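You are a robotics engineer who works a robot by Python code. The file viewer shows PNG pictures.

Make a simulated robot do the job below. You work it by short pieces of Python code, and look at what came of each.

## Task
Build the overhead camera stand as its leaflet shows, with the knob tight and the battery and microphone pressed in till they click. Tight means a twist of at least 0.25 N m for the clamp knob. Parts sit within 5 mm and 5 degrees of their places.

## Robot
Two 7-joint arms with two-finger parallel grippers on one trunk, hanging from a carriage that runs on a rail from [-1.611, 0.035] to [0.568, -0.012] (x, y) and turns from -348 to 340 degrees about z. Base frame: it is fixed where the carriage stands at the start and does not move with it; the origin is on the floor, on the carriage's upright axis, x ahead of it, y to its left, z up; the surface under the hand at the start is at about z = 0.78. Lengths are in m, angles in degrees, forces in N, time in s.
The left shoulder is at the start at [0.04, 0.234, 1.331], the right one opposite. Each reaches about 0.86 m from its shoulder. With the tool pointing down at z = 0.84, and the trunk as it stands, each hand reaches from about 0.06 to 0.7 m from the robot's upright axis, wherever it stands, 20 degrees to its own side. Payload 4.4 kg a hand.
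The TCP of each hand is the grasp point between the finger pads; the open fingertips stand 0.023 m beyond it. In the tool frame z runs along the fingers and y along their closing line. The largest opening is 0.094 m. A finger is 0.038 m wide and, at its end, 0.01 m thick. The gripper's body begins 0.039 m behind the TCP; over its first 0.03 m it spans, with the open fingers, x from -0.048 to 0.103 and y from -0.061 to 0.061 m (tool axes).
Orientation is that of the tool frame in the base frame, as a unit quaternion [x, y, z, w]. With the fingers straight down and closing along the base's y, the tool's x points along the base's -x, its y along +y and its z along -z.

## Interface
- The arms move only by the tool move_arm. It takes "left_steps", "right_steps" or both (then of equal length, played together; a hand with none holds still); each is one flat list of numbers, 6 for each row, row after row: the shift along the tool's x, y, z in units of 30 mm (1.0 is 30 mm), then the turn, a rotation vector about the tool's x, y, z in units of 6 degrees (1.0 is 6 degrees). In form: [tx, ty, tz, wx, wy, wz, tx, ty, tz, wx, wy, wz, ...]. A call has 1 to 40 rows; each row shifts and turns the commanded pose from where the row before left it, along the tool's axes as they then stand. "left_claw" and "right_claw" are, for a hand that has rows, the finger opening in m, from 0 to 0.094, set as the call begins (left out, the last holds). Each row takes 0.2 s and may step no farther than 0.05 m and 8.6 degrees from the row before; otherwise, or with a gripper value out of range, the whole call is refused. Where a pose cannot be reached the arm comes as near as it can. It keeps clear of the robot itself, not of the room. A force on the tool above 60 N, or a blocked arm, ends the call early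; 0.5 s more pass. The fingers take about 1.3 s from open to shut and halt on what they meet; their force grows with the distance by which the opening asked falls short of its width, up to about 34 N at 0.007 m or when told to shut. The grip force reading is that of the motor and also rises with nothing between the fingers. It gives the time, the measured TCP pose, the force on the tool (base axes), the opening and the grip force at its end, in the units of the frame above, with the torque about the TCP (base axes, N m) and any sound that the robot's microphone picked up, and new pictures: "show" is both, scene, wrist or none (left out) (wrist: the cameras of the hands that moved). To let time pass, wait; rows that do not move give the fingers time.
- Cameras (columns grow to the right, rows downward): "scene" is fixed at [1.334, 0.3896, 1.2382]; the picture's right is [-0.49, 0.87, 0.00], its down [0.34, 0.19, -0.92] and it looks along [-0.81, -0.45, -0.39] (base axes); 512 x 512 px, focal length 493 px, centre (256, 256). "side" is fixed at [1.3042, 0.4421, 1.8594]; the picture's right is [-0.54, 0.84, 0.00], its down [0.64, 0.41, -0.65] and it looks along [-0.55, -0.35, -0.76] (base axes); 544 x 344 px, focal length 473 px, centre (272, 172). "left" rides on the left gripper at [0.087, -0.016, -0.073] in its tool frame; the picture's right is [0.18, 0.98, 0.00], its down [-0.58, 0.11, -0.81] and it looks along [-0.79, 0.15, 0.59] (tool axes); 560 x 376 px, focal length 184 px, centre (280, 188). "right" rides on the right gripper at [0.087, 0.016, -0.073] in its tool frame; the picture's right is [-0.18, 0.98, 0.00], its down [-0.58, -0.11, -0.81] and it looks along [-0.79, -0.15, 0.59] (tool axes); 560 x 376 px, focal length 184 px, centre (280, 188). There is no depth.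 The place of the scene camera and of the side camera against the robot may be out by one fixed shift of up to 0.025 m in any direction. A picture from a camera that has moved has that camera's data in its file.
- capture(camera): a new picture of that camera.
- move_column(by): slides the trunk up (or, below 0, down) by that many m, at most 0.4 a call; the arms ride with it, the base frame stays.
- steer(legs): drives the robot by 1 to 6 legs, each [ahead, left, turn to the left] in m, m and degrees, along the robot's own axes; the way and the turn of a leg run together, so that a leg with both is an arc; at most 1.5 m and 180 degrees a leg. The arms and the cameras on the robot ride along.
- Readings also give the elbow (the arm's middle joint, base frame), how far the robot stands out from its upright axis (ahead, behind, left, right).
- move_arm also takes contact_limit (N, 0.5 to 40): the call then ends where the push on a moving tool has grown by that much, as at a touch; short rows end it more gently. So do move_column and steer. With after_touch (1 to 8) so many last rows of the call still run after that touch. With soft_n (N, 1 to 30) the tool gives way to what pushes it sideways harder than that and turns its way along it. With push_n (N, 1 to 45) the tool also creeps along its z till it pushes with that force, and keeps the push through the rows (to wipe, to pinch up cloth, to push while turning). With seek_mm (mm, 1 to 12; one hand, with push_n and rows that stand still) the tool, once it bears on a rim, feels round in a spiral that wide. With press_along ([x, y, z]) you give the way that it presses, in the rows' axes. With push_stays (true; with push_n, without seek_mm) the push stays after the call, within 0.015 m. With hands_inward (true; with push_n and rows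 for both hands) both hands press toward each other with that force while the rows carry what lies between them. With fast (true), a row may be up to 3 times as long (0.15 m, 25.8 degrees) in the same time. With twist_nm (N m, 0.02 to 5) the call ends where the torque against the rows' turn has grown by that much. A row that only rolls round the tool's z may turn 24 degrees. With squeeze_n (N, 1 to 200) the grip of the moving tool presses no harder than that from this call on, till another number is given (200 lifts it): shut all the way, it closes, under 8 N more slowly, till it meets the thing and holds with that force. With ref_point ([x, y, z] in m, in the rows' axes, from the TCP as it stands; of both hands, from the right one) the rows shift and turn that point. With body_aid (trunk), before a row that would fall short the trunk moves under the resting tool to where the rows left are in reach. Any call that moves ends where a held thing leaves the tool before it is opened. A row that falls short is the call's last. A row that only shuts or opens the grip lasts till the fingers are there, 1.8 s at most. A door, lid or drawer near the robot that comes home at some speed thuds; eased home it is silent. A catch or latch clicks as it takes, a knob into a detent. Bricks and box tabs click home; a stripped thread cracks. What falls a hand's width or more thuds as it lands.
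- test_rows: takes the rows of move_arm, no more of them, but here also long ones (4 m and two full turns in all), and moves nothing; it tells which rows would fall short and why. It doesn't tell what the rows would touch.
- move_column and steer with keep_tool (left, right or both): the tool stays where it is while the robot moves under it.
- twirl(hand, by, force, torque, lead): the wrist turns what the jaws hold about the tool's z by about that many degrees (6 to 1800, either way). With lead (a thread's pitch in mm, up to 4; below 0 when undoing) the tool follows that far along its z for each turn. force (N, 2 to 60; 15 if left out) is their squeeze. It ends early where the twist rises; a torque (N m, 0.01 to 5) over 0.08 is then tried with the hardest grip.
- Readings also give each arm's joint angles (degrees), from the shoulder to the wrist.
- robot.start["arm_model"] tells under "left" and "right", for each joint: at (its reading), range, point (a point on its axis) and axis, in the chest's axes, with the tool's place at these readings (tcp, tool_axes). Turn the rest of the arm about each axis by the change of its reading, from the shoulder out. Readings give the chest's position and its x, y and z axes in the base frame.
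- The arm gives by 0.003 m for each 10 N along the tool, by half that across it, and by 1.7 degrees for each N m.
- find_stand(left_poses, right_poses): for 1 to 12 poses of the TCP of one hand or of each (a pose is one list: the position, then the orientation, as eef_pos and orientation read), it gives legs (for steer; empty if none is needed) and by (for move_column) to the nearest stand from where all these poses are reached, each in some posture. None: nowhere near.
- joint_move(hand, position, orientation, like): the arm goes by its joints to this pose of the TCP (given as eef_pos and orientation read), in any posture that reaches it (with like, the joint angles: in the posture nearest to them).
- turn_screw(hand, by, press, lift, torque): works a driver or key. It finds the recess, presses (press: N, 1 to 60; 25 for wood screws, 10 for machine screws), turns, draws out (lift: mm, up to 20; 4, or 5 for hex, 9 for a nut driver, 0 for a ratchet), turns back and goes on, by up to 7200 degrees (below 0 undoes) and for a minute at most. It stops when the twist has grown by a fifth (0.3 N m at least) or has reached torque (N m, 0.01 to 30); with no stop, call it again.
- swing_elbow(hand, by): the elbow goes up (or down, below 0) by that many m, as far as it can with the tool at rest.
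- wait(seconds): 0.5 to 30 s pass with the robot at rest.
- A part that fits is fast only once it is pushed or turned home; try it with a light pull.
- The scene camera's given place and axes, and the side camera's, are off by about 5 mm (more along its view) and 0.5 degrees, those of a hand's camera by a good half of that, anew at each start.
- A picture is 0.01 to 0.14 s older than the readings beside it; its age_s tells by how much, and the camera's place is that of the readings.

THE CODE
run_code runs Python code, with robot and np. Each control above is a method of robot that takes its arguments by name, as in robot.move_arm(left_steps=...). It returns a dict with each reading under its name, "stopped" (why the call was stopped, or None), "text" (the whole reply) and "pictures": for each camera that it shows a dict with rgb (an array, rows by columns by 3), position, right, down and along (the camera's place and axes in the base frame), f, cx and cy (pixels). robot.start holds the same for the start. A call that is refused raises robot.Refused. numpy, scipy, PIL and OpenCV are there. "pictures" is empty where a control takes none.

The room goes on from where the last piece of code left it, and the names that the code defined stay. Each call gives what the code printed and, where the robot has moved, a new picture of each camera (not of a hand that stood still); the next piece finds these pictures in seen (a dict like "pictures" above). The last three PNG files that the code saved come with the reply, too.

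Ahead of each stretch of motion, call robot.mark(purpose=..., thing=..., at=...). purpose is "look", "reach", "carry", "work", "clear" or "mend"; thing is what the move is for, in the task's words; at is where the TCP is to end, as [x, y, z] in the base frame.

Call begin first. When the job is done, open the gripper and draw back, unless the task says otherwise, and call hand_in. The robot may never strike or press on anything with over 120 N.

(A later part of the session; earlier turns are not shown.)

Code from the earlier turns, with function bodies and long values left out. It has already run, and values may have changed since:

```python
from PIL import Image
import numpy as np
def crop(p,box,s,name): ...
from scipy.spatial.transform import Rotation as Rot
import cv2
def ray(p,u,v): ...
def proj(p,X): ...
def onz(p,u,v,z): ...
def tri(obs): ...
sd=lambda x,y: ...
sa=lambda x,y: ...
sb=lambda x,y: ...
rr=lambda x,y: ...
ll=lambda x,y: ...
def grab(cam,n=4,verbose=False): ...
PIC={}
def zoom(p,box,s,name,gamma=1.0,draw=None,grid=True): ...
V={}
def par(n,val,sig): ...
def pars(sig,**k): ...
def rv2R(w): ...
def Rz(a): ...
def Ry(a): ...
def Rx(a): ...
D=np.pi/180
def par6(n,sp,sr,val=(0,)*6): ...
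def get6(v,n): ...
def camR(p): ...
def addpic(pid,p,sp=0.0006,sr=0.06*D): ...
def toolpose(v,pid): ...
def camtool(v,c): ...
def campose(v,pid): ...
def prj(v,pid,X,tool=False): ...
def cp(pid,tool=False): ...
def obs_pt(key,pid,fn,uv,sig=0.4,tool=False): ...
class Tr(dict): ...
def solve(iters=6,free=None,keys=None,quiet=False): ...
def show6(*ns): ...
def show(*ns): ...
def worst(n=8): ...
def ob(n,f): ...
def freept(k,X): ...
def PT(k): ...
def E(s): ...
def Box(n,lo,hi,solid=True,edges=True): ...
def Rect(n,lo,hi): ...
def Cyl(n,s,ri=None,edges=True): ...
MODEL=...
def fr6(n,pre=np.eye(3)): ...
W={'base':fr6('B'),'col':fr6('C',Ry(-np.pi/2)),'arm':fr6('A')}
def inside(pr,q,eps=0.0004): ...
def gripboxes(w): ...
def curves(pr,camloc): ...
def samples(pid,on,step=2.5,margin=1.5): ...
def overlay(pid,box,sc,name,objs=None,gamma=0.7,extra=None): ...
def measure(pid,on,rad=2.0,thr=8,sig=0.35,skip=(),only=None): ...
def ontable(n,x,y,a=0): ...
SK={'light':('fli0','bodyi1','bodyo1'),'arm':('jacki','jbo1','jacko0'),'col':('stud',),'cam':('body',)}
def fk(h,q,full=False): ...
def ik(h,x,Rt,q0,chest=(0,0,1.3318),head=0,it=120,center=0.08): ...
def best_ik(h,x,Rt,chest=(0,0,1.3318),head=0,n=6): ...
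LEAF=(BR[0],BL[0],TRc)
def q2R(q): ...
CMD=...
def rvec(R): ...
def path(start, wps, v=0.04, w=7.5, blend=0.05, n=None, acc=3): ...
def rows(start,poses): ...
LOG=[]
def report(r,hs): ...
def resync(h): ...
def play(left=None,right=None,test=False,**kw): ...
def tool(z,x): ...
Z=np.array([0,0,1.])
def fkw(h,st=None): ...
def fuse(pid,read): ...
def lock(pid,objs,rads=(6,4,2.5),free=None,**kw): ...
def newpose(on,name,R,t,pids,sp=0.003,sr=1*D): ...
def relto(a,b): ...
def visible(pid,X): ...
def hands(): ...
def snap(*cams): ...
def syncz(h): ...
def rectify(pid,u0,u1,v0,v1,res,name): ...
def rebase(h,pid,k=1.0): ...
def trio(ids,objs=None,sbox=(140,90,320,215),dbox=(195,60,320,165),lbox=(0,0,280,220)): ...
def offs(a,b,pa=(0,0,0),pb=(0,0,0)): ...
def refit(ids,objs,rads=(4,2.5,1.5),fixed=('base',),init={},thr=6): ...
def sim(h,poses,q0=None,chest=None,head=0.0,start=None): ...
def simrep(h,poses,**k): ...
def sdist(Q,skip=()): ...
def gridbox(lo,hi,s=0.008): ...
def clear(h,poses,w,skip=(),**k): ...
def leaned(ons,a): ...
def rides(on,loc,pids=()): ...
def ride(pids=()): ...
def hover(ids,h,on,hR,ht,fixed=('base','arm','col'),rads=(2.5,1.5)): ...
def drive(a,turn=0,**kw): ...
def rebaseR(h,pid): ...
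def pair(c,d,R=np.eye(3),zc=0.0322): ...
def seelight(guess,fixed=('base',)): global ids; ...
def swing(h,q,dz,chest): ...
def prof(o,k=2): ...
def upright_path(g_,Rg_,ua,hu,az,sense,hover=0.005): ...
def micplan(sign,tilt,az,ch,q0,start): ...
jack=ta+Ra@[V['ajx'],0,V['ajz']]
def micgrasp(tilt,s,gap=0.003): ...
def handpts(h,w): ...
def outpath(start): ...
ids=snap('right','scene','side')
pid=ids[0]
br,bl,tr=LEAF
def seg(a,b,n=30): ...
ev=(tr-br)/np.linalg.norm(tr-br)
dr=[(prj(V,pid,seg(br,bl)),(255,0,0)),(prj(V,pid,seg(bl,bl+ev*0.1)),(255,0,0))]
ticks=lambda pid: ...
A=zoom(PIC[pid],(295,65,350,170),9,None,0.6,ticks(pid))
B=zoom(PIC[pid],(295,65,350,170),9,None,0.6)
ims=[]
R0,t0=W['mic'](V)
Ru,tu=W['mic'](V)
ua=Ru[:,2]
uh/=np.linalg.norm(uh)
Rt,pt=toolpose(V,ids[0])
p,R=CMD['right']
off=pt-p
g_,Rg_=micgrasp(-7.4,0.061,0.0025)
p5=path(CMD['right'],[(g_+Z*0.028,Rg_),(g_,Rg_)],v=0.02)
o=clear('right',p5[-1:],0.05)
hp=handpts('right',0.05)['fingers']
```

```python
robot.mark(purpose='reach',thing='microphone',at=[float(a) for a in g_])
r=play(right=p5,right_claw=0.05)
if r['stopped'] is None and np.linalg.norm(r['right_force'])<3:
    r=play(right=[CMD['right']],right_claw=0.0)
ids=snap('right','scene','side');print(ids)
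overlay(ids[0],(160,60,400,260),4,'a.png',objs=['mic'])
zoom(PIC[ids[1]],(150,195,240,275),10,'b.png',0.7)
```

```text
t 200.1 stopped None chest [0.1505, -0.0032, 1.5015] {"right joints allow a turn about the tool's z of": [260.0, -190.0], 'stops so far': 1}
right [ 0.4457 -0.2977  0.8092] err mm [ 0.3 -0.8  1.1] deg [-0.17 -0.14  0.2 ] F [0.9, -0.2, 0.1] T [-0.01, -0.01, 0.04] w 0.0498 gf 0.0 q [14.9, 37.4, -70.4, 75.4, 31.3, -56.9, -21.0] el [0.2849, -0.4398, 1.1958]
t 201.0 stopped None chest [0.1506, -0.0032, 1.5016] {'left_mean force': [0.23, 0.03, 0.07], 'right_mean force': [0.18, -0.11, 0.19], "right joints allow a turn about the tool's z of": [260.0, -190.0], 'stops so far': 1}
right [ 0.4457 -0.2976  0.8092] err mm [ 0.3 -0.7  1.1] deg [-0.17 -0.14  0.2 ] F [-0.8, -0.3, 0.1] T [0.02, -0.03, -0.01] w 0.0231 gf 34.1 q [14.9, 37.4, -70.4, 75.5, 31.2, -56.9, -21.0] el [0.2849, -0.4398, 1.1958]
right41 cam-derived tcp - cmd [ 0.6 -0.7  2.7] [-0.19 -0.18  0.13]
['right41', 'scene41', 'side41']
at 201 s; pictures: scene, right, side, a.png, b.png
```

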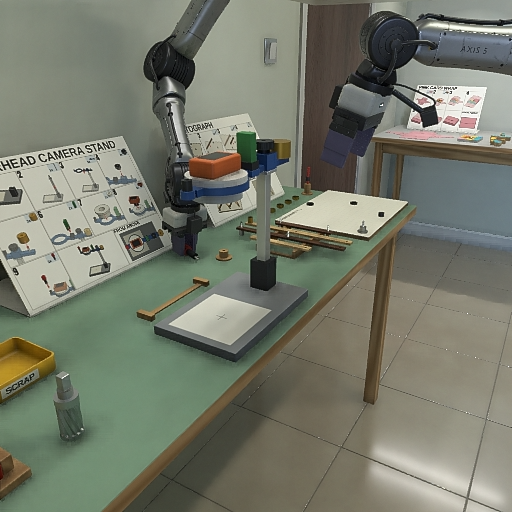

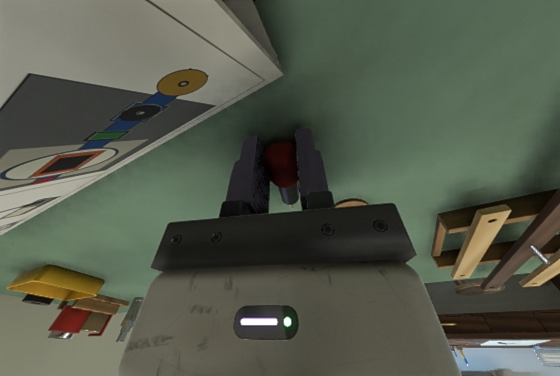

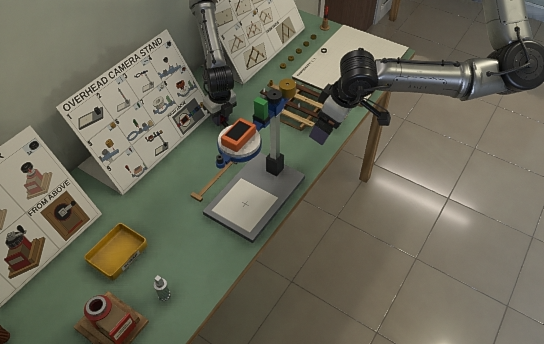

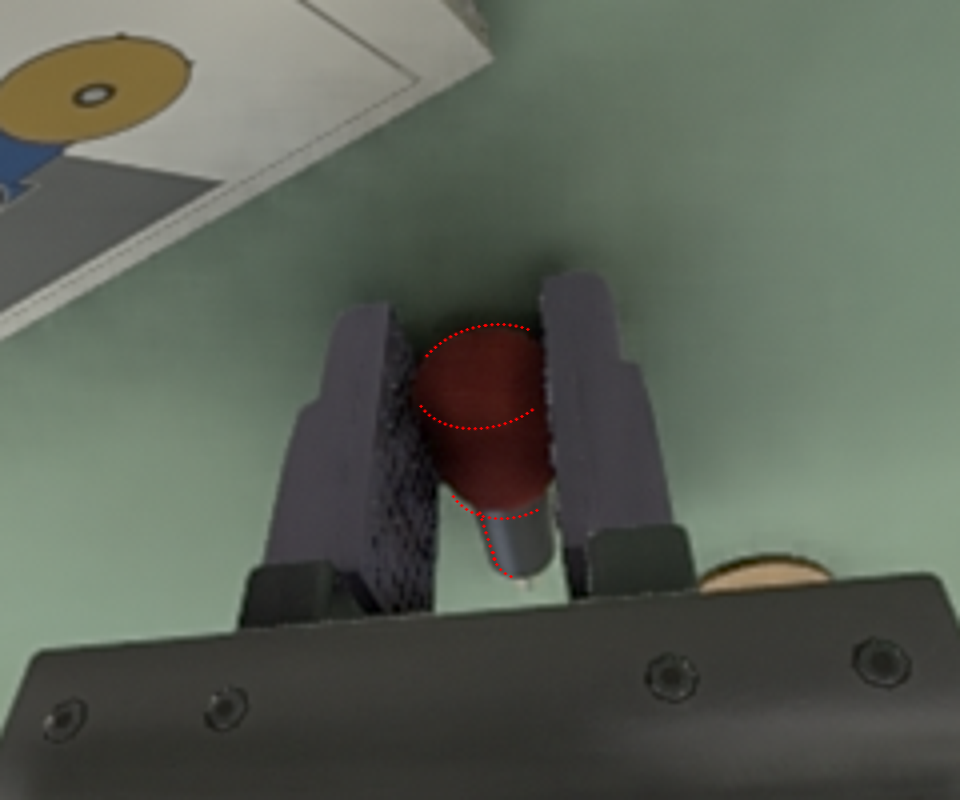

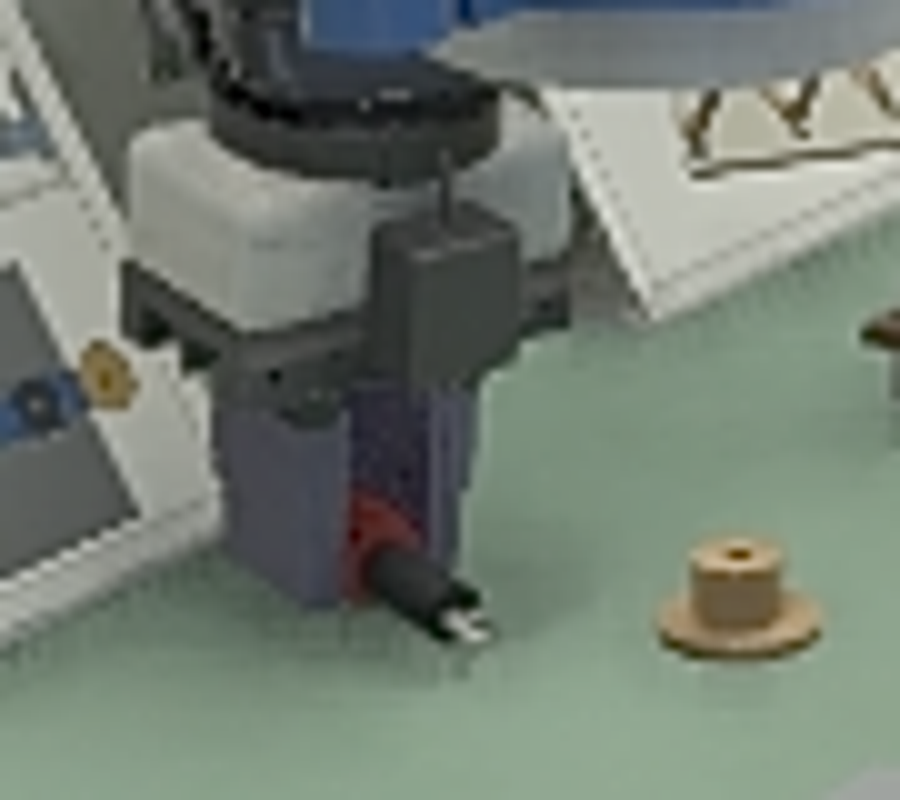

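```python
refit(ids,['mic'],fixed=('base',),rads=(2.5,1.5))
Ru2,tu2=W['mic'](V);Rt,pt=toolpose(V,ids[0]);p,R=CMD['right']
print('tcp-cmd',pt-p,rvec(Rt@R.T)/D)
print('before: tip',Rt.T@(tu-pt),'axis',Rt.T@ua/D);print('now: tip',Rt.T@(tu2-pt),'axis',Rt.T@Ru2[:,2]/D,'head',Rt.T@(tu2+Ru2[:,2]*0.056-pt))
hu=Rt.T@(tu2-pt);hRu=Rt.T@Ru2
Ra0,ta0=W['arm'](V)
overlay(ids[1],(165,120,305,215),7,'a.png',objs=['arm','light'])
overlay(ids[0],(230,120,340,220),8,'b.png',objs=['mic'])
print(Ra0[:,2]/D,ta0,jack)
for az in (74,78,82):
    wp=upright_path(p,R,R@hRu[:,2],hu,az,-1,hover=0.008)
    p4=path((p,R),wp);print(az,len(p4),wp[-1][0])
    o=clear('right',p4+[(p4[-1][0]-Z*0.022,p4[-1][1])],0.024,skip=('mic',));prof(o)
    Q=np.array([[a+b@(hu+hRu[:,2]*s) for s in(-0.003,0.014,0.03,0.045)] for a,b in p4]);dd,who=sdist(Q.reshape(-1,3),('mic',));dd=dd.reshape(len(p4),4).min(1);print(np.round(dd*1e3).astype(int))
```

```text
tcp-cmd [ 0.0009 -0.0011  0.0018] [-0.1845 -0.1624  0.1629]
before: tip [-0.062   0.0011  0.0163] axis [57.2904  0.1309 -0.7726]
now: tip [-0.0619 -0.001   0.0166] axis [57.2914  0.6039 -0.3651] head [-0.0059 -0.0004  0.0163]
[ 0.4815 -0.6083 57.2905] [ 0.5404 -0.0293  1.0384] [ 0.7641 -0.0355  1.0637]
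74 32 [ 0.7599 -0.0512  1.1337]
right end q [ 29.  -4.   2.  53.  88. -73.  81.] el [ 0.3973 -0.2131  1.1888] min el y -0.45 min el z 1.185 min margin 10 max err 0.0
    {'fingers': (7, 'cam.body', 32), 'body': (19, 'light.fl', 32), 'camera': (18, 'leaflet', 0), 'wrist': (80, 'arm.ring', 10), 'forearm': (86, 'wall', 1), 'elbow': (37, 'wall', 2)}
[[ -44  -45  -43  -41  -38  -36  -34  -32  -31  -30  -30  -30  -29  -28  -25  -21  -21]
 [  31   32   36   39   41   46   52   57   62   66   72   78   84   87   87   86   88]
 [ -58  -65  -73  -80  -86  -92  -97 -101 -104 -105 -104 -101  -96  -89  -79  -73  -73]
 [ -21  -16   -7    3   13   20   26   33   40   48   57   67   76   85   90   87   81]]
[ 38  43  59  71  61  59  64  71  78  86  95 104 113 122 131 140 132 122 111 100  88  79  72  69  68  67  64  61  43  20  11   5]
78 31 [ 0.761  -0.0514  1.1337]
right end q [ 31.  -3.   1.  49.  89. -77.  79.] el [ 0.412  -0.2179  1.1986] min el y -0.449 min el z 1.192 min margin 10 max err 0.0
    {'fingers': (8, 'cam.body', 31), 'body': (23, 'light.fl', 31), 'camera': (18, 'leaflet', 0), 'wrist': (79, 'arm.ring', 10), 'forearm': (86, 'wall', 1), 'elbow': (38, 'wall', 2)}
[[ -44  -45  -43  -40  -38  -36  -34  -32  -30  -29  -29  -29  -29  -27  -23  -22]
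 [  31   33   36   39   42   47   53   58   62   67   74   80   86   89   88   88]
 [ -58  -65  -73  -81  -87  -93  -99 -103 -105 -105 -105 -102  -96  -88  -79  -77]
 [ -21  -16   -6    4   14   20   27   33   40   48   57   67   78   87   87   84]]
[ 38  43  60  70  60  59  65  72  80  89  98 107 116 126 135 137 126 115 104  92  81  73  69  68  67  65  62  44  20  11   5]
82 31 [ 0.7621 -0.0516  1.1337]
right end q [ 34.  -2.   0.  44.  89. -81.  77.] el [ 0.4278 -0.2219  1.2106] min el y -0.449 min el z 1.192 min margin 9 max err 0.0
    {'fingers': (8, 'cam.body', 31), 'body': (26, 'light.fl', 31), 'camera': (18, 'leaflet', 0), 'wrist': (77, 'arm.ring', 10), 'forearm': (86, 'wall', 1), 'elbow': (38, 'wall', 2)}
[[ -44  -45  -43  -40  -38  -36  -34  -32  -30  -28  -29  -29  -29  -27  -23  -22]
 [  31   32   36   39   42   47   53   58   62   66   73   80   86   89   89   89]
 [ -58  -65  -73  -81  -87  -93  -99 -103 -105 -106 -106 -104  -99  -91  -82  -80]
 [ -21  -16   -7    3   13   20   25   32   38   45   53   64   75   85   86   83]]
[ 38  43  59  70  60  59  65  72  80  89  98 107 116 126 135 136 125 115 103  91  81  73  69  69  67  65  62  43  20  11   5]
at 201 s; pictures: a.png, b.png
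```

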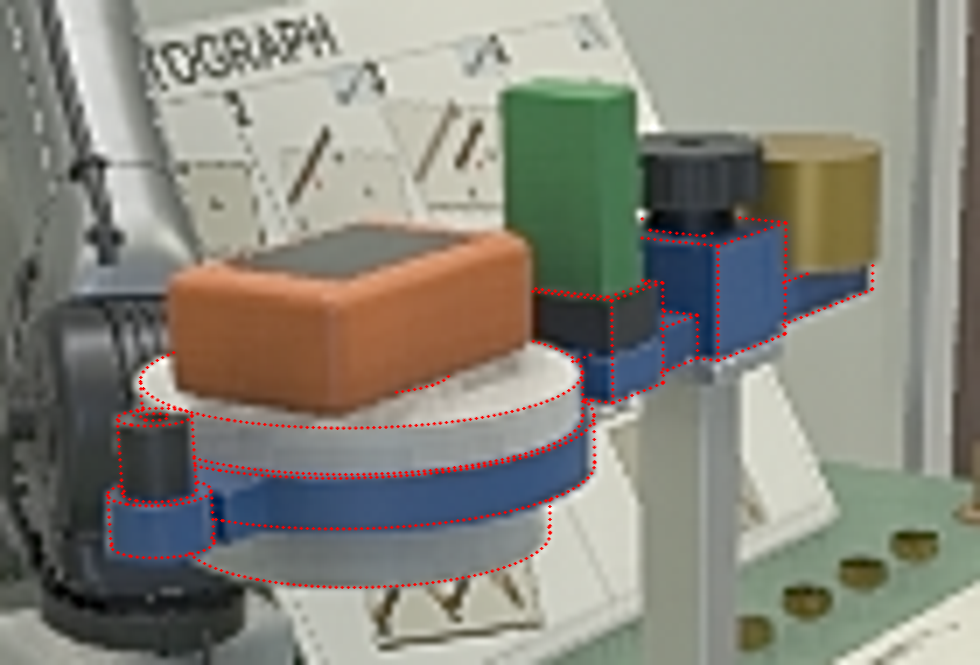

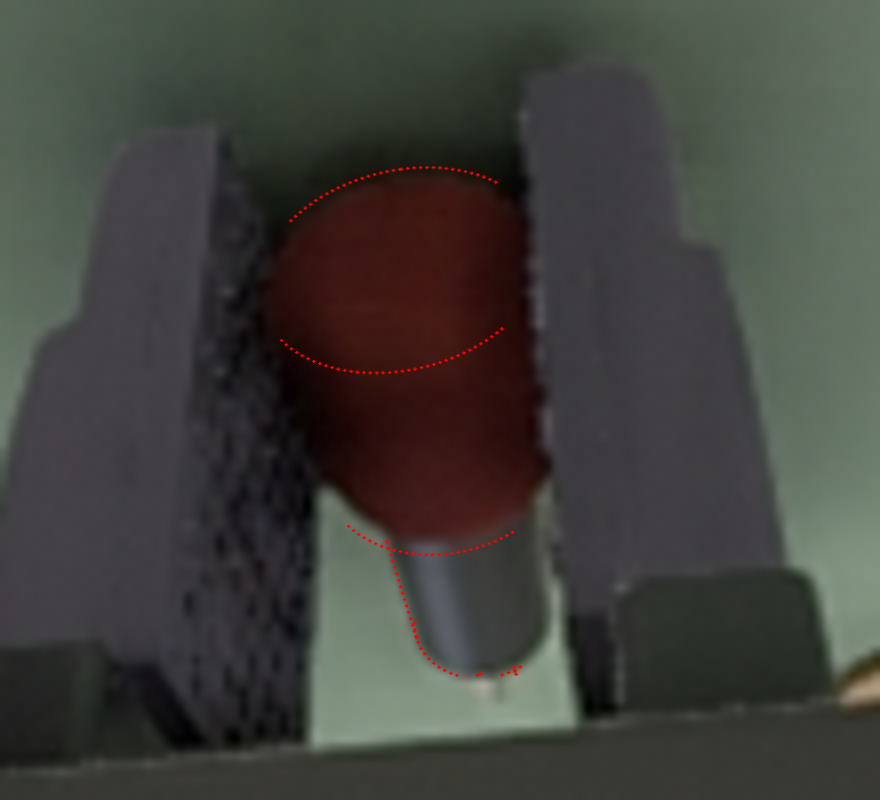

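```python
hu=np.array([-0.0619,-0.0004,0.0165]);ax_=np.array([1,0.004,-0.009]);ax_/=np.linalg.norm(ax_)
hRu=Rot.align_vectors([ax_],[hRu[:,2]])[0].as_matrix()@hRu
p,R=CMD['right']
wp=upright_path(p,R,R@ax_,hu,80,-1,hover=0.008)
tiltA=Rot.align_vectors([Ra0[:,2]],[Z])[0].as_matrix()
Rf=tiltA@wp[-1][1];hv=jack+Ra0[:,2]*0.008-Rf@hu
wp[-2]=(hv+Z*0.012,Rf);wp[-1]=(hv,Rf)
p4=path((p,R),wp)
t_=play(right=p4+[(hv-Z*0.024,Rf)],test=True)
if 'every row is in reach' in t_['text']:
    robot.mark(purpose='carry',thing='microphone',at=[float(a) for a in hv-Z*0.018])
    r=play(right=p4)
    ids=snap('right','left','scene','side');print(ids)
    hover(ids,'right','mic',hRu,hu,fixed=('base','arm','col','light'))
    d=offs('mic','arm',pb=(V['ajx'],0,V['ajz']))
    overlay(ids[0],(220,110,380,230),6,'a.png',objs=['mic','arm','light'])
    zoom(PIC[ids[2]],(140,100,250,210),8,'b.png',0.7)
    zoom(PIC[ids[3]],(180,100,270,180),10,'c.png',0.7)
```

```text
32 rows: every row is in reach
t 207.5 stopped None chest [0.1505, -0.0032, 1.5019] {"right joints allow a turn about the tool's z of": [80.0, -250.0], 'stops so far': 1}
right [ 0.7631 -0.0503  1.1331] err mm [ 1.   1.7 -0.5] deg [-0.14  0.01  0.13] F [0.0, -0.3, -0.5] T [-0.02, -0.02, 0.0] w 0.0231 gf 33.5 q [31.6, -2.0, -0.2, 52.5, 89.5, -78.3, 84.3] el [0.4155, -0.221, 1.2007]
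right42 cam-derived tcp - cmd [1.6 2.  2.4] [-0.17 -0.08  0.11]
left42 cam-derived tcp - cmd [-0.5  0.1 -0.1] [-0.08 -0.09  0.04]
['right42', 'left42', 'scene42', 'side42']
in tool [-0.0606 -0.0001  0.015 ] was [-0.0619 -0.0004  0.0165] tcp-cmd [0.0009 0.0009 0.0019]
mic - arm mm [ 0.97 -0.94 11.14] tilt a [0.21 1.08] tilt b [ 0.48 -0.61] yaws [79.88 -1.52]
at 208 s; pictures: scene, right, side, a.png, b.png, c.png
```

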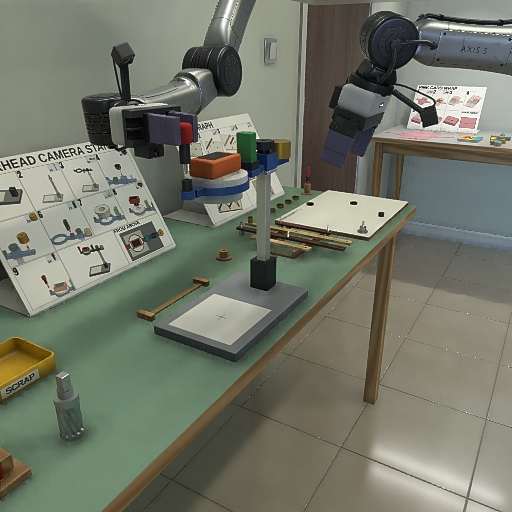

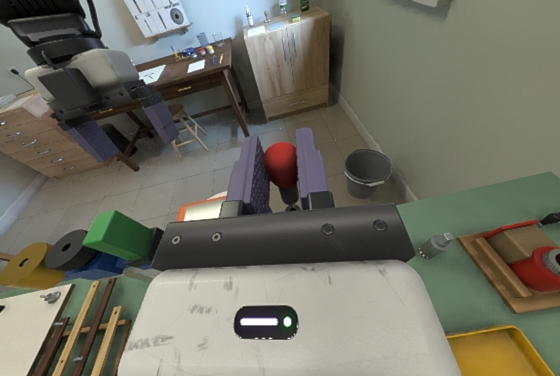

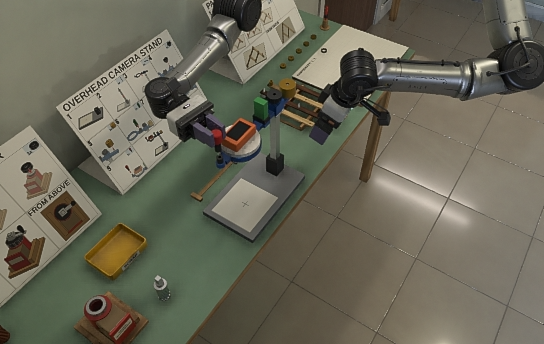

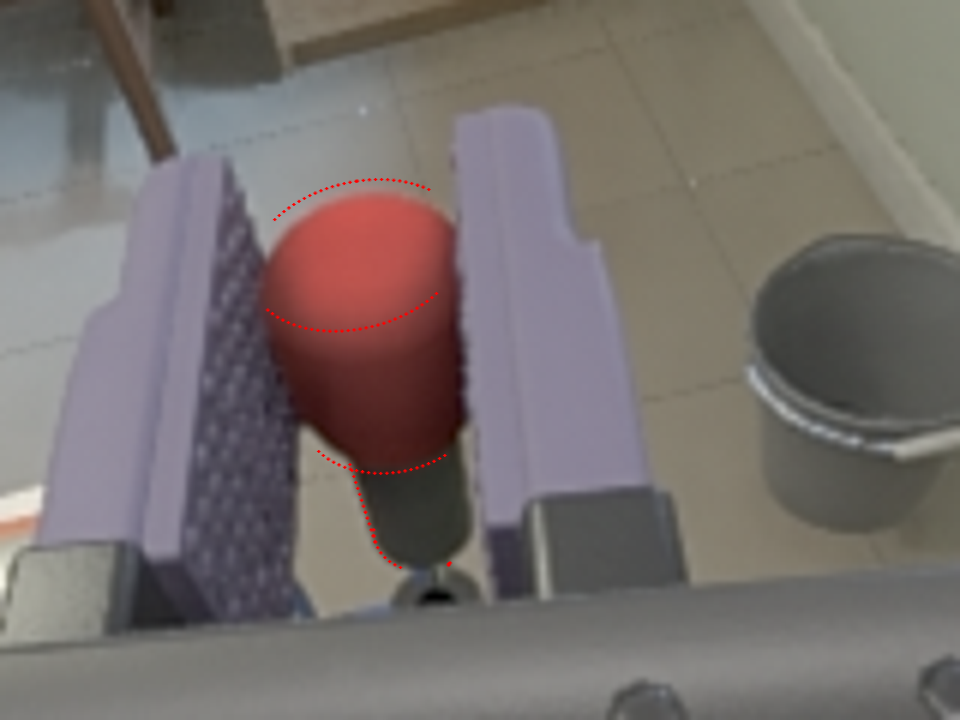

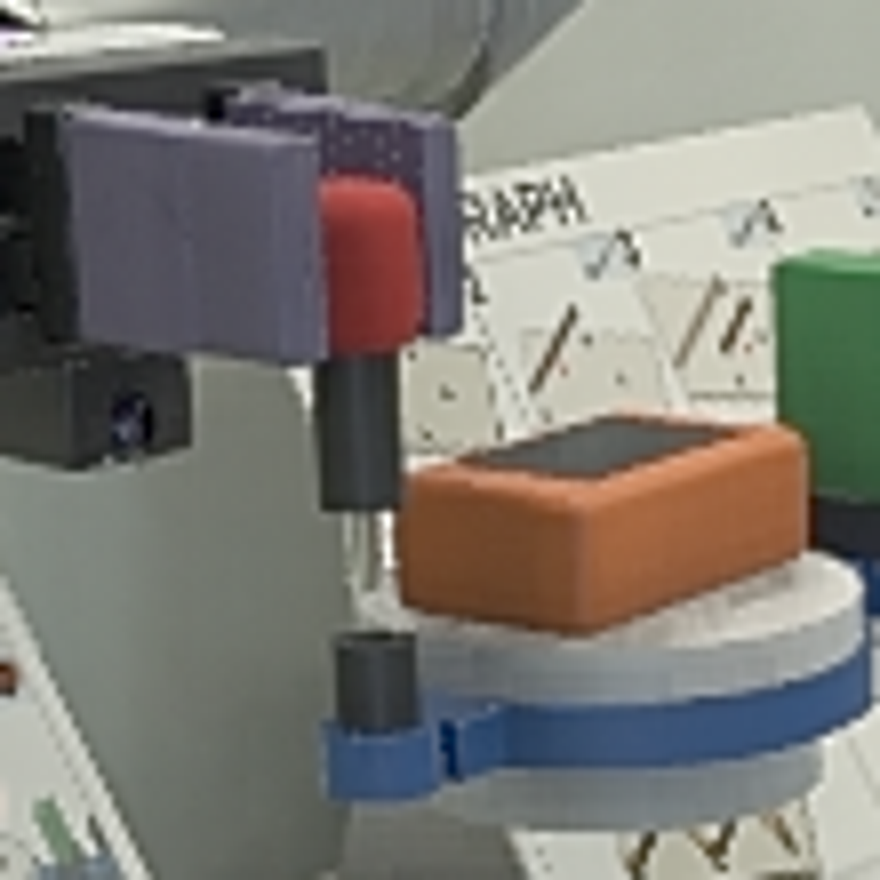

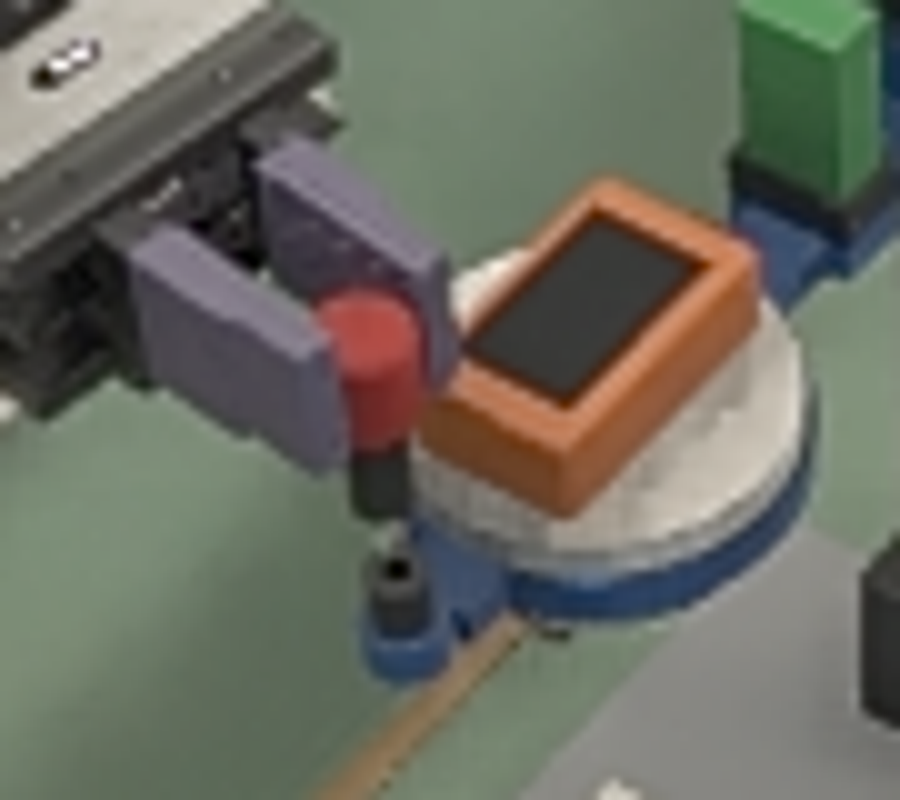

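```python
from scipy.optimize import least_squares
Rm,tm=W['mic'](V);Ra,ta=W['arm'](V);jk=ta+Ra@[V['ajx'],0,V['ajz']]
def circ(c,a,r,n=60):
    u=np.cross(a,[1,0,0]);u/=np.linalg.norm(u);v=np.cross(a,u);t=np.linspace(0,2*np.pi,n)
    return c+r*(np.cos(t)[:,None]*u+np.sin(t)[:,None]*v)
def sil(pid,c,a,r,z0,z1):
    tc=campose(V,pid)[1];e=tc-c;e=e-a*(e@a);L=np.linalg.norm(e);e/=L;f=np.cross(a,e);k=r/L
    return [np.linspace(c+a*z0,c+a*z1,12)+r*(k*e+s*np.sqrt(1-k*k)*f) for s in(1,-1)]
def drawmj(pid,tm,am,jk,aj):
    L=[circ(tm+am*0.0136,am,0.008),circ(tm,am,0.003)]+sil(pid,tm,am,0.008,0.0136,0.042)+sil(pid,tm,am,0.003,0,0.0136)+sil(pid,tm,am,0.012,0.046,0.066)
    J=[circ(jk,aj,0.008),circ(jk,aj,0.0032)]+sil(pid,jk,aj,0.008,-0.016,0)
    return [(prj(V,pid,x),(255,0,0)) for x in L]+[(prj(V,pid,x),(0,255,255)) for x in J]
def showmj(ids,tm,am,jk,aj,name='a.png'):
    rowsI=[[],[]]
    for pid in ids:
        if pid.startswith('left'): continue
        c=prj(V,pid,(jk+Z*0.014)[None])[0].astype(int);box=(c[0]-13,c[1]-22,c[0]+13,c[1]+22)
        rowsI[0].append(zoom(PIC[pid],box,13,None,0.6,drawmj(pid,tm,am,jk,aj)));rowsI[1].append(zoom(PIC[pid],box,13,None,0.6))
    Image.fromarray(np.vstack([np.hstack(a) for a in rowsI])).save(name)
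showmj(ids,tm,Rm[:,2],jk,Ra[:,2])
```

```text
at 208 s; pictures: a.png
```

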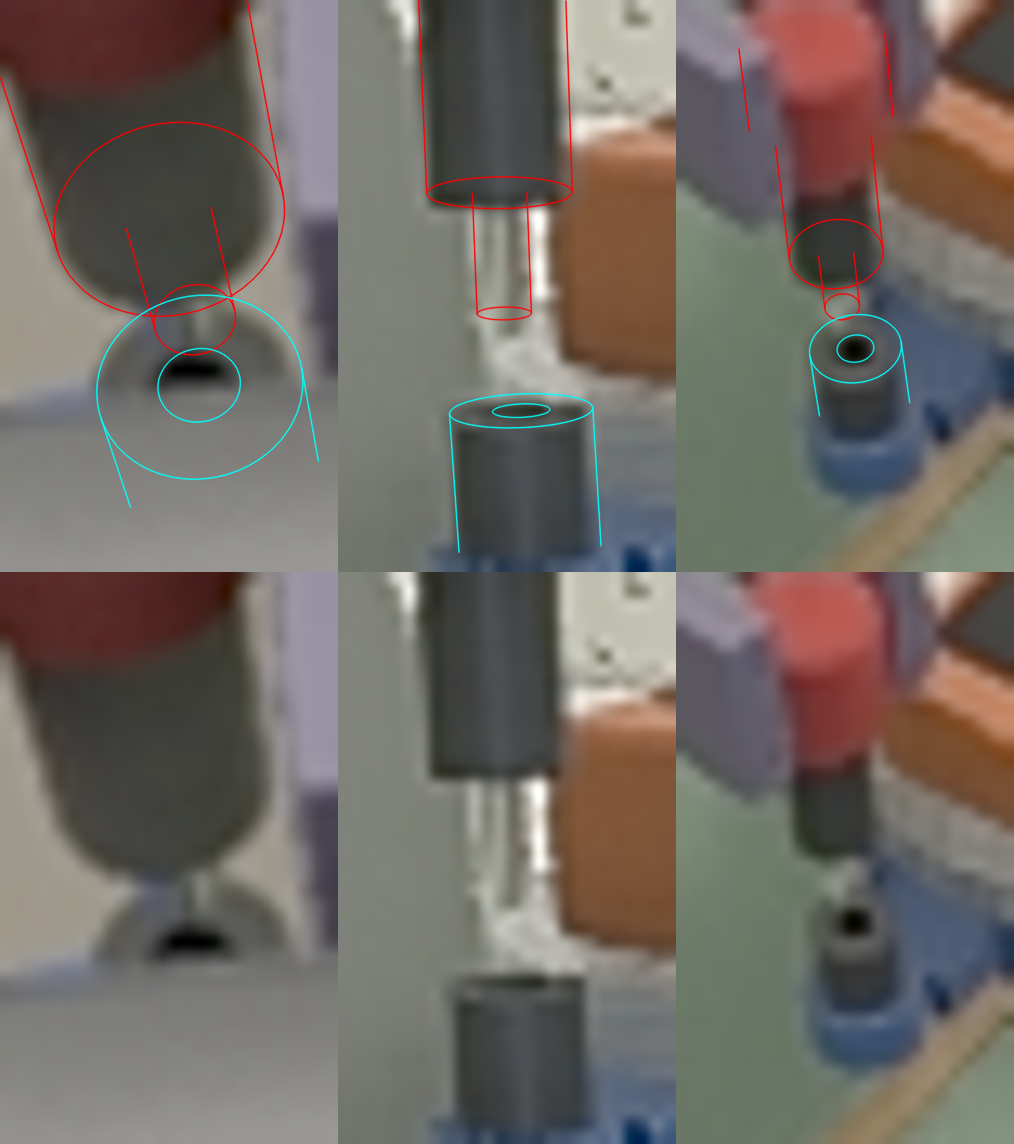

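```python
def edgepts(img,uv,rad=1.5,thr=5):
    tg=np.gradient(uv,axis=0);tg/=np.linalg.norm(tg,axis=1,keepdims=True);nr=tg[:,::-1]*[1,-1]
    o=np.arange(-rad-1,rad+1.01,0.1);Q=uv[:,None]+nr[:,None]*o[None,:,None]-0.5
    pr=cv2.remap(img,Q[...,0].astype(np.float32),Q[...,1].astype(np.float32),cv2.INTER_CUBIC)
    g=np.linalg.norm(pr[:,10:]-pr[:,:-10],axis=2);oo=o[5:-5];j=(g*np.exp(-(oo/rad/1.5)**2)).argmax(1)
    off=[]
    for gi,ji in zip(g,j):
        w=np.clip(gi-0.5*gi[ji],0,None)*(np.abs(oo-oo[ji])<1.2);off.append((w*oo).sum()/w.sum())
    return uv+nr*np.array(off)[:,None],nr,g[np.arange(len(j)),j]>thr
def arc(pid,c,a,r,t0,t1,n=8):
    tc=campose(V,pid)[1];e=tc-c;e=e-a*(e@a);e/=np.linalg.norm(e);f=np.cross(a,e);t=np.linspace(t0,t1,n)*D
    return c+r*(np.cos(t)[:,None]*e+np.sin(t)[:,None]*f)
def localfit(ids,tm,am,jk,aj,amprior,sa=0.8):
    pr,ps,pd=[[i for i in ids if i.startswith(n)][0] for n in('right','scene','side')]
    def unpack(x):
        a=np.array([x[3],x[4],1.]);return x[:3],a/np.linalg.norm(a),x[5:8],x[8],x[9],x[10],{pr:x[11:13],ps:x[13:15],pd:x[15:17]}
    def curves_(x):
        t,a,j,rb,rj,rh,sh=unpack(x);b=t+a*0.0136;C=[]
        C+=[(pr,c) for c in sil(pr,t,a,rb,0.0145,0.028)]+[(pr,arc(pr,b,a,rb,-75,75,12)),(pr,arc(pr,j,aj,rj,115,150,5)),(pr,arc(pr,j,aj,rj,215,250,5)),(pr,arc(pr,j,aj,rh,125,235,8))]
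        C+=[(ps,c) for c in sil(ps,t,a,rb,0.016,0.038)]+[(ps,arc(ps,b,a,rb,-55,55,8))]+[(ps,c) for c in sil(ps,j,aj,rj,-0.012,-0.002)]+[(ps,arc(ps,j,aj,rj,125,235,8))]
        C+=[(pd,c[::2]) for c in sil(pd,t,a,rb,0.015,0.028)]+[(pd,arc(pd,b,a,rb,-55,55,5)),(pd,arc(pd,j,aj,rh,0,330,12))]
        return [(p_,prj(V,p_,c)+sh[p_]) for p_,c in C]
    x0=np.r_[tm,am[:2]/am[2],jk,0.0073,0.0075,0.0032,np.zeros(6)];x=x0.copy();x0[3:5]=amprior[:2]
    sg=np.r_[[0.003]*3,sa*D,sa*D,[0.001]*3,0.001,0.001,0.0005,[1.0]*2,[0.4]*4]
    for it in range(4):
        M=[edgepts(PIC[p_]['img'],uv,1.5 if it<2 else 1.0) for p_,uv in curves_(x)]
        def res(u):
            x=x0+u*sg
            return np.concatenate([(((uv-m)*n).sum(1)*ok)/0.3 for (p_,uv),(m,n,ok) in zip(curves_(x),M)]+[u])
        s=least_squares(res,(x-x0)/sg,loss='soft_l1');x=x0+s.x*sg
    Cv=np.linalg.inv(s.jac.T@s.jac)*np.outer(sg,sg);A=np.zeros((3,len(x)));A[:,:3]=np.eye(3);A[:,5:8]=-np.eye(3)
    t,a,j,rb,rj,rh,sh=unpack(x)
    print('tip-jack mm',np.round((t-j)*1e3,2),'+-',np.round(np.sqrt(np.diag(A@Cv@A.T))*1e3,2),'tilt',np.round(a[:2]/D,2),'radii',np.round([rb*1e3,rj*1e3,rh*1e3],2),'shifts',np.round(x[11:],2),'jack',j)
    print([round(float(np.mean(((uv-m)*n).sum(1))),2) for (p_,uv),(m,n,ok) in zip(curves_(x),M)])
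    return t,a,j
Rt,pt=toolpose(V,ids[0])
t1,a1,j1=localfit(ids,tm,Rm[:,2],jk,Ra[:,2],Rt@ax_)
print('in tool',Rt.T@(t1-pt),Rt.T@a1/D,'head',Rt.T@(t1+a1*0.056-pt))
showmj(ids,t1,a1,j1,Ra[:,2])
```

```text
tip-jack mm [ 0.85 -0.23 11.07] +- [0.23 0.3  0.22] tilt [ 0.63 -0.13] radii [7.61 7.46 3.04] shifts [-0.92 -0.27 -0.04  0.08  0.05  0.06] jack [ 0.7644 -0.0358  1.0635]
[0.03, 0.01, 0.05, 0.07, 0.11, 0.01, 0.06, 0.01, -0.04, -0.07, 0.01, -0.05, -0.23, 0.3, 0.0, -0.0]
in tool [-0.0609 -0.      0.0154] [57.2943  0.3433 -0.2354] head [-0.0049  0.0003  0.0151]
at 208 s; pictures: a.png
```

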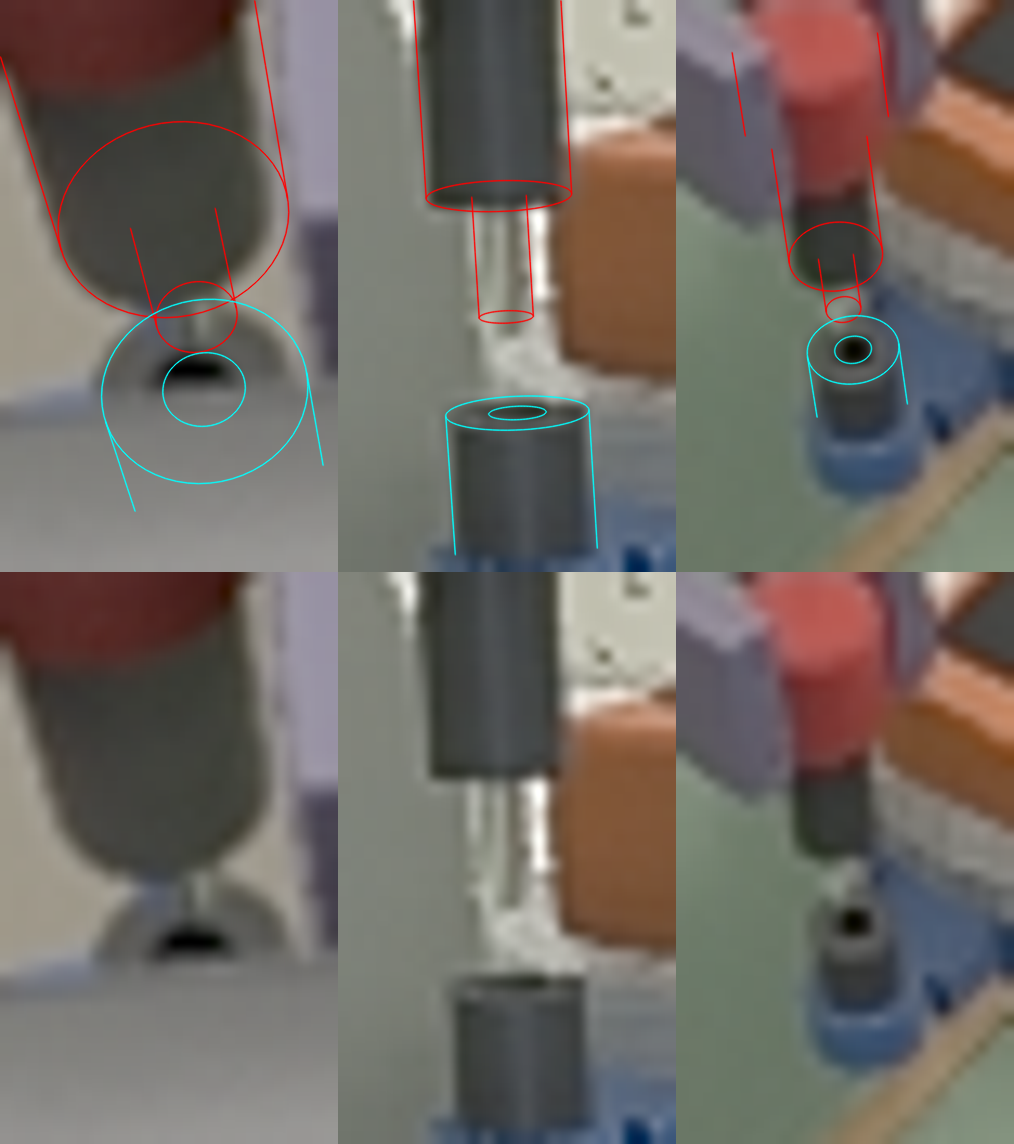

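```python
p,R=CMD['right'];aj=Ra[:,2];hov_m=p.copy()
q=p+np.array([-0.00076,0.00011,0])
ps=[(q-aj*s,R) for s in (0.003,0.006,0.008,0.010,0.012,0.014,0.016,0.018,0.020,0.0215,0.023,0.0245)]
robot.mark(purpose='carry',thing='microphone',at=[float(a) for a in ps[-1][0]])
r=play(right=ps,contact_limit=4)
if r['stopped']: syncz('right')
ids=snap('right','scene','side');print(ids)
dz=np.array(r['right_eef_pos'])-LOG[-2]['right_eef_pos'];print('moved',dz)
showmj(ids,t1+dz,a1,j1,aj)
```

```text
t 210.2 stopped None chest [0.1507, -0.0033, 1.5019] {"right joints allow a turn about the tool's z of": [90.0, -250.0], 'heard': 'snap', 'stops so far': 1}
right [ 0.7641 -0.0489  1.1113] err mm [3.  2.7 2.2] deg [-0.06 -0.35  0.13] F [1.4, -1.2, 2.4] T [0.11, -0.06, -0.03] w 0.0231 gf 34.1 q [32.6, -2.1, 0.4, 46.4, 90.2, -78.7, 78.9] el [0.42, -0.2204, 1.204]
right43 cam-derived tcp - cmd [1.7 1.4 3.2] [-0.01 -0.26  0.19]
['right43', 'scene43', 'side43']
moved [ 0.001   0.0014 -0.0218]
at 210 s; pictures: scene, right, side, a.png
```

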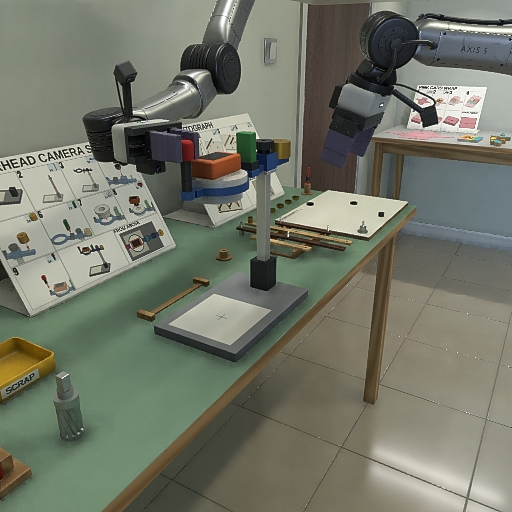

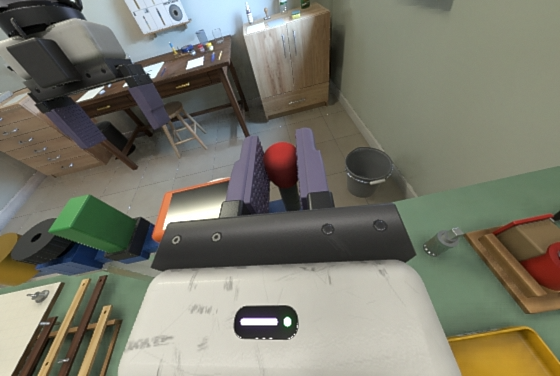

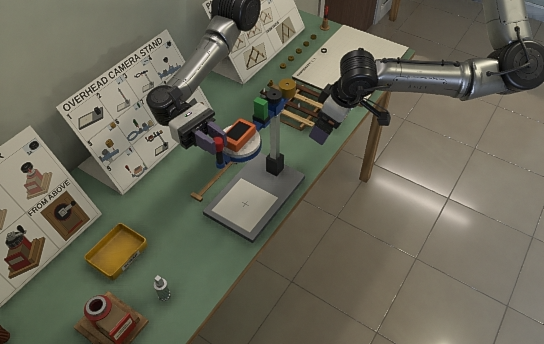

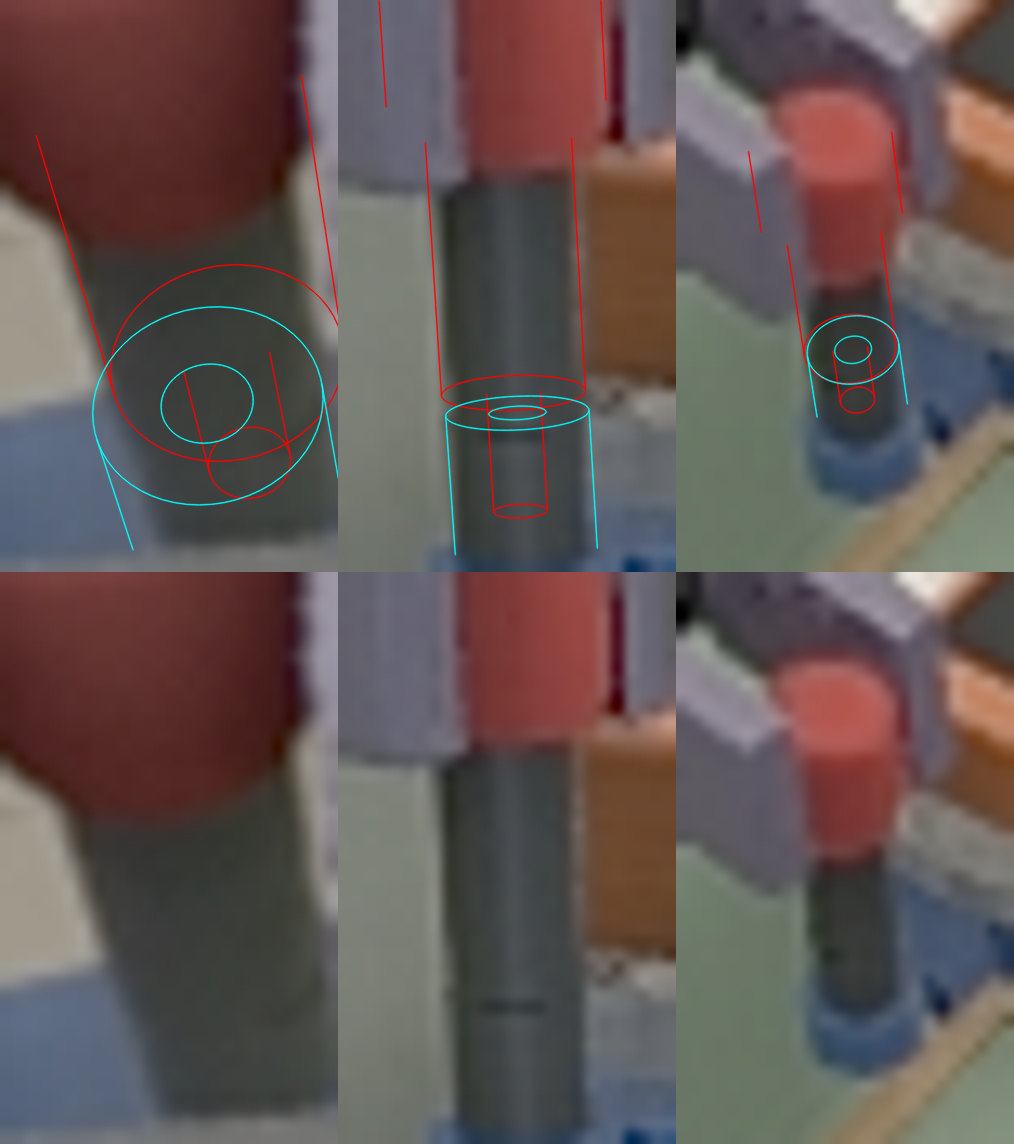

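```python
p,R=CMD['right'];seat_m=p.copy()
robot.mark(purpose='work',thing='microphone',at=[float(a) for a in p-aj*0.0015])
r=play(right=[(p-aj*s,R) for s in (0.0007,0.0014,0.0014,0.0014)])
ids=snap('right','scene','side');print(ids)
showmj(ids,j1-aj*0.0136,a1,j1,aj)
```

```text
t 211.1 stopped None chest [0.1509, -0.0032, 1.5019] {'left_mean force': [0.14, -0.2, 0.09], 'right_mean force': [1.33, -0.15, 4.24], "right joints allow a turn about the tool's z of": [90.0, -250.0], 'stops so far': 1}
right [ 0.7632 -0.0502  1.1102] err mm [2.1 1.4 2.5] deg [-0.06 -0.35  0.13] F [1.3, -0.4, 3.9] T [0.05, -0.1, 0.0] w 0.0231 gf 34.2 q [32.7, -2.1, 0.4, 46.2, 90.2, -78.6, 78.7] el [0.42, -0.2204, 1.204]
right44 cam-derived tcp - cmd [1.8 1.4 3.6] [-0.18 -0.38  0.2 ]
['right44', 'scene44', 'side44']
at 211 s; pictures: scene, right, side, a.png
```

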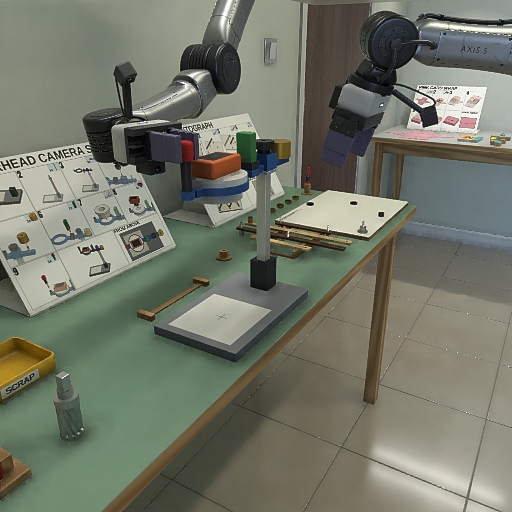

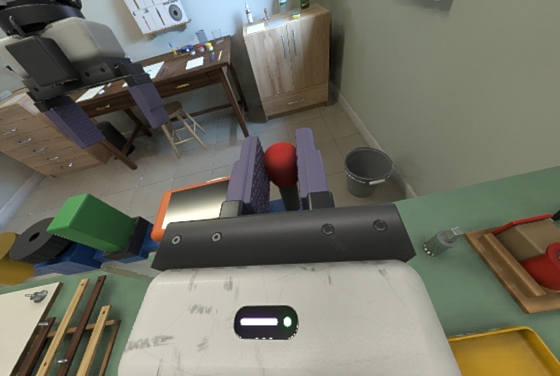

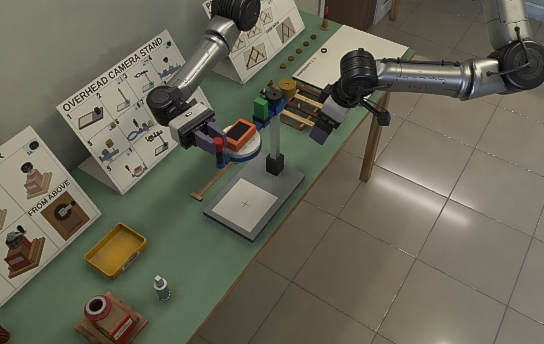

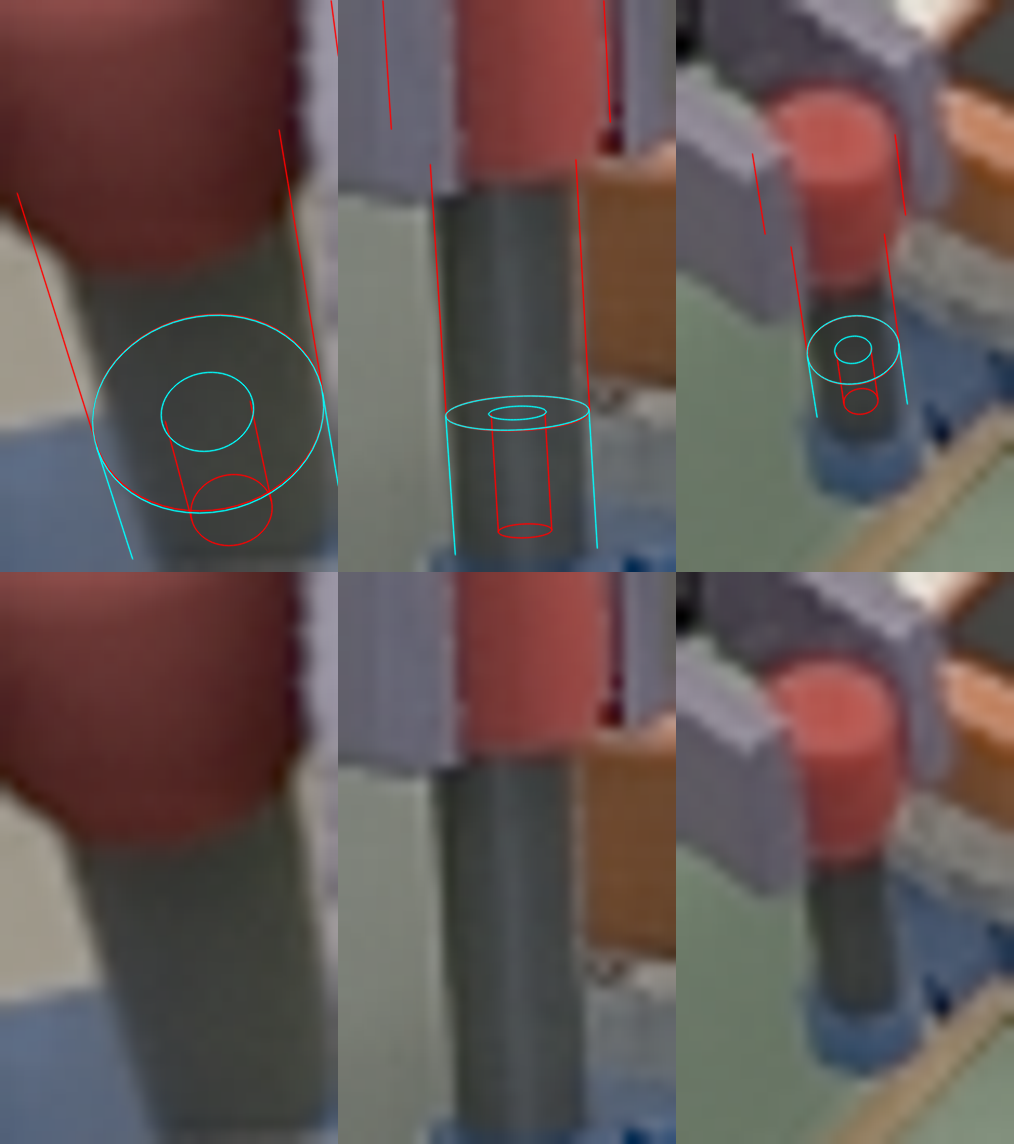

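```python
p,R=CMD['right']
robot.mark(purpose='work',thing='microphone',at=[float(a) for a in p+aj*0.0028])
r=play(right=[(p+aj*s,R) for s in (0.0014,0.0028,0.0028,0.0028)])
idp=ids
ids=snap('right','scene','side');print(ids)
showmj(ids,j1-aj*0.0136,a1,j1,aj)
Image.fromarray(np.hstack([zoom(PIC[i[1]],(170,135,215,210),11,None,0.6) for i in(idp,ids)])).save('b.png')
```

```text
t 212.0 stopped None chest [0.1507, -0.0032, 1.5018] {'left_mean force': [0.25, -0.03, -0.42], 'right_mean force': [1.17, 0.32, -0.47], "right joints allow a turn about the tool's z of": [90.0, -250.0], 'stops so far': 1}
right [ 0.7615 -0.0516  1.1103] err mm [ 0.4 -0.  -0.2] deg [-0.24 -0.39  0.08] F [1.7, -0.6, -0.4] T [0.0, -0.15, -0.05] w 0.0231 gf 34.9 q [32.4, -2.1, 0.4, 47.0, 90.0, -78.6, 79.2] el [0.4195, -0.2212, 1.201]
right45 cam-derived tcp - cmd [ 1.3 -0.2  2.5] [-0.17 -0.21  0.15]
['right45', 'scene45', 'side45']
at 212 s; pictures: scene, right, side, a.png, b.png
```

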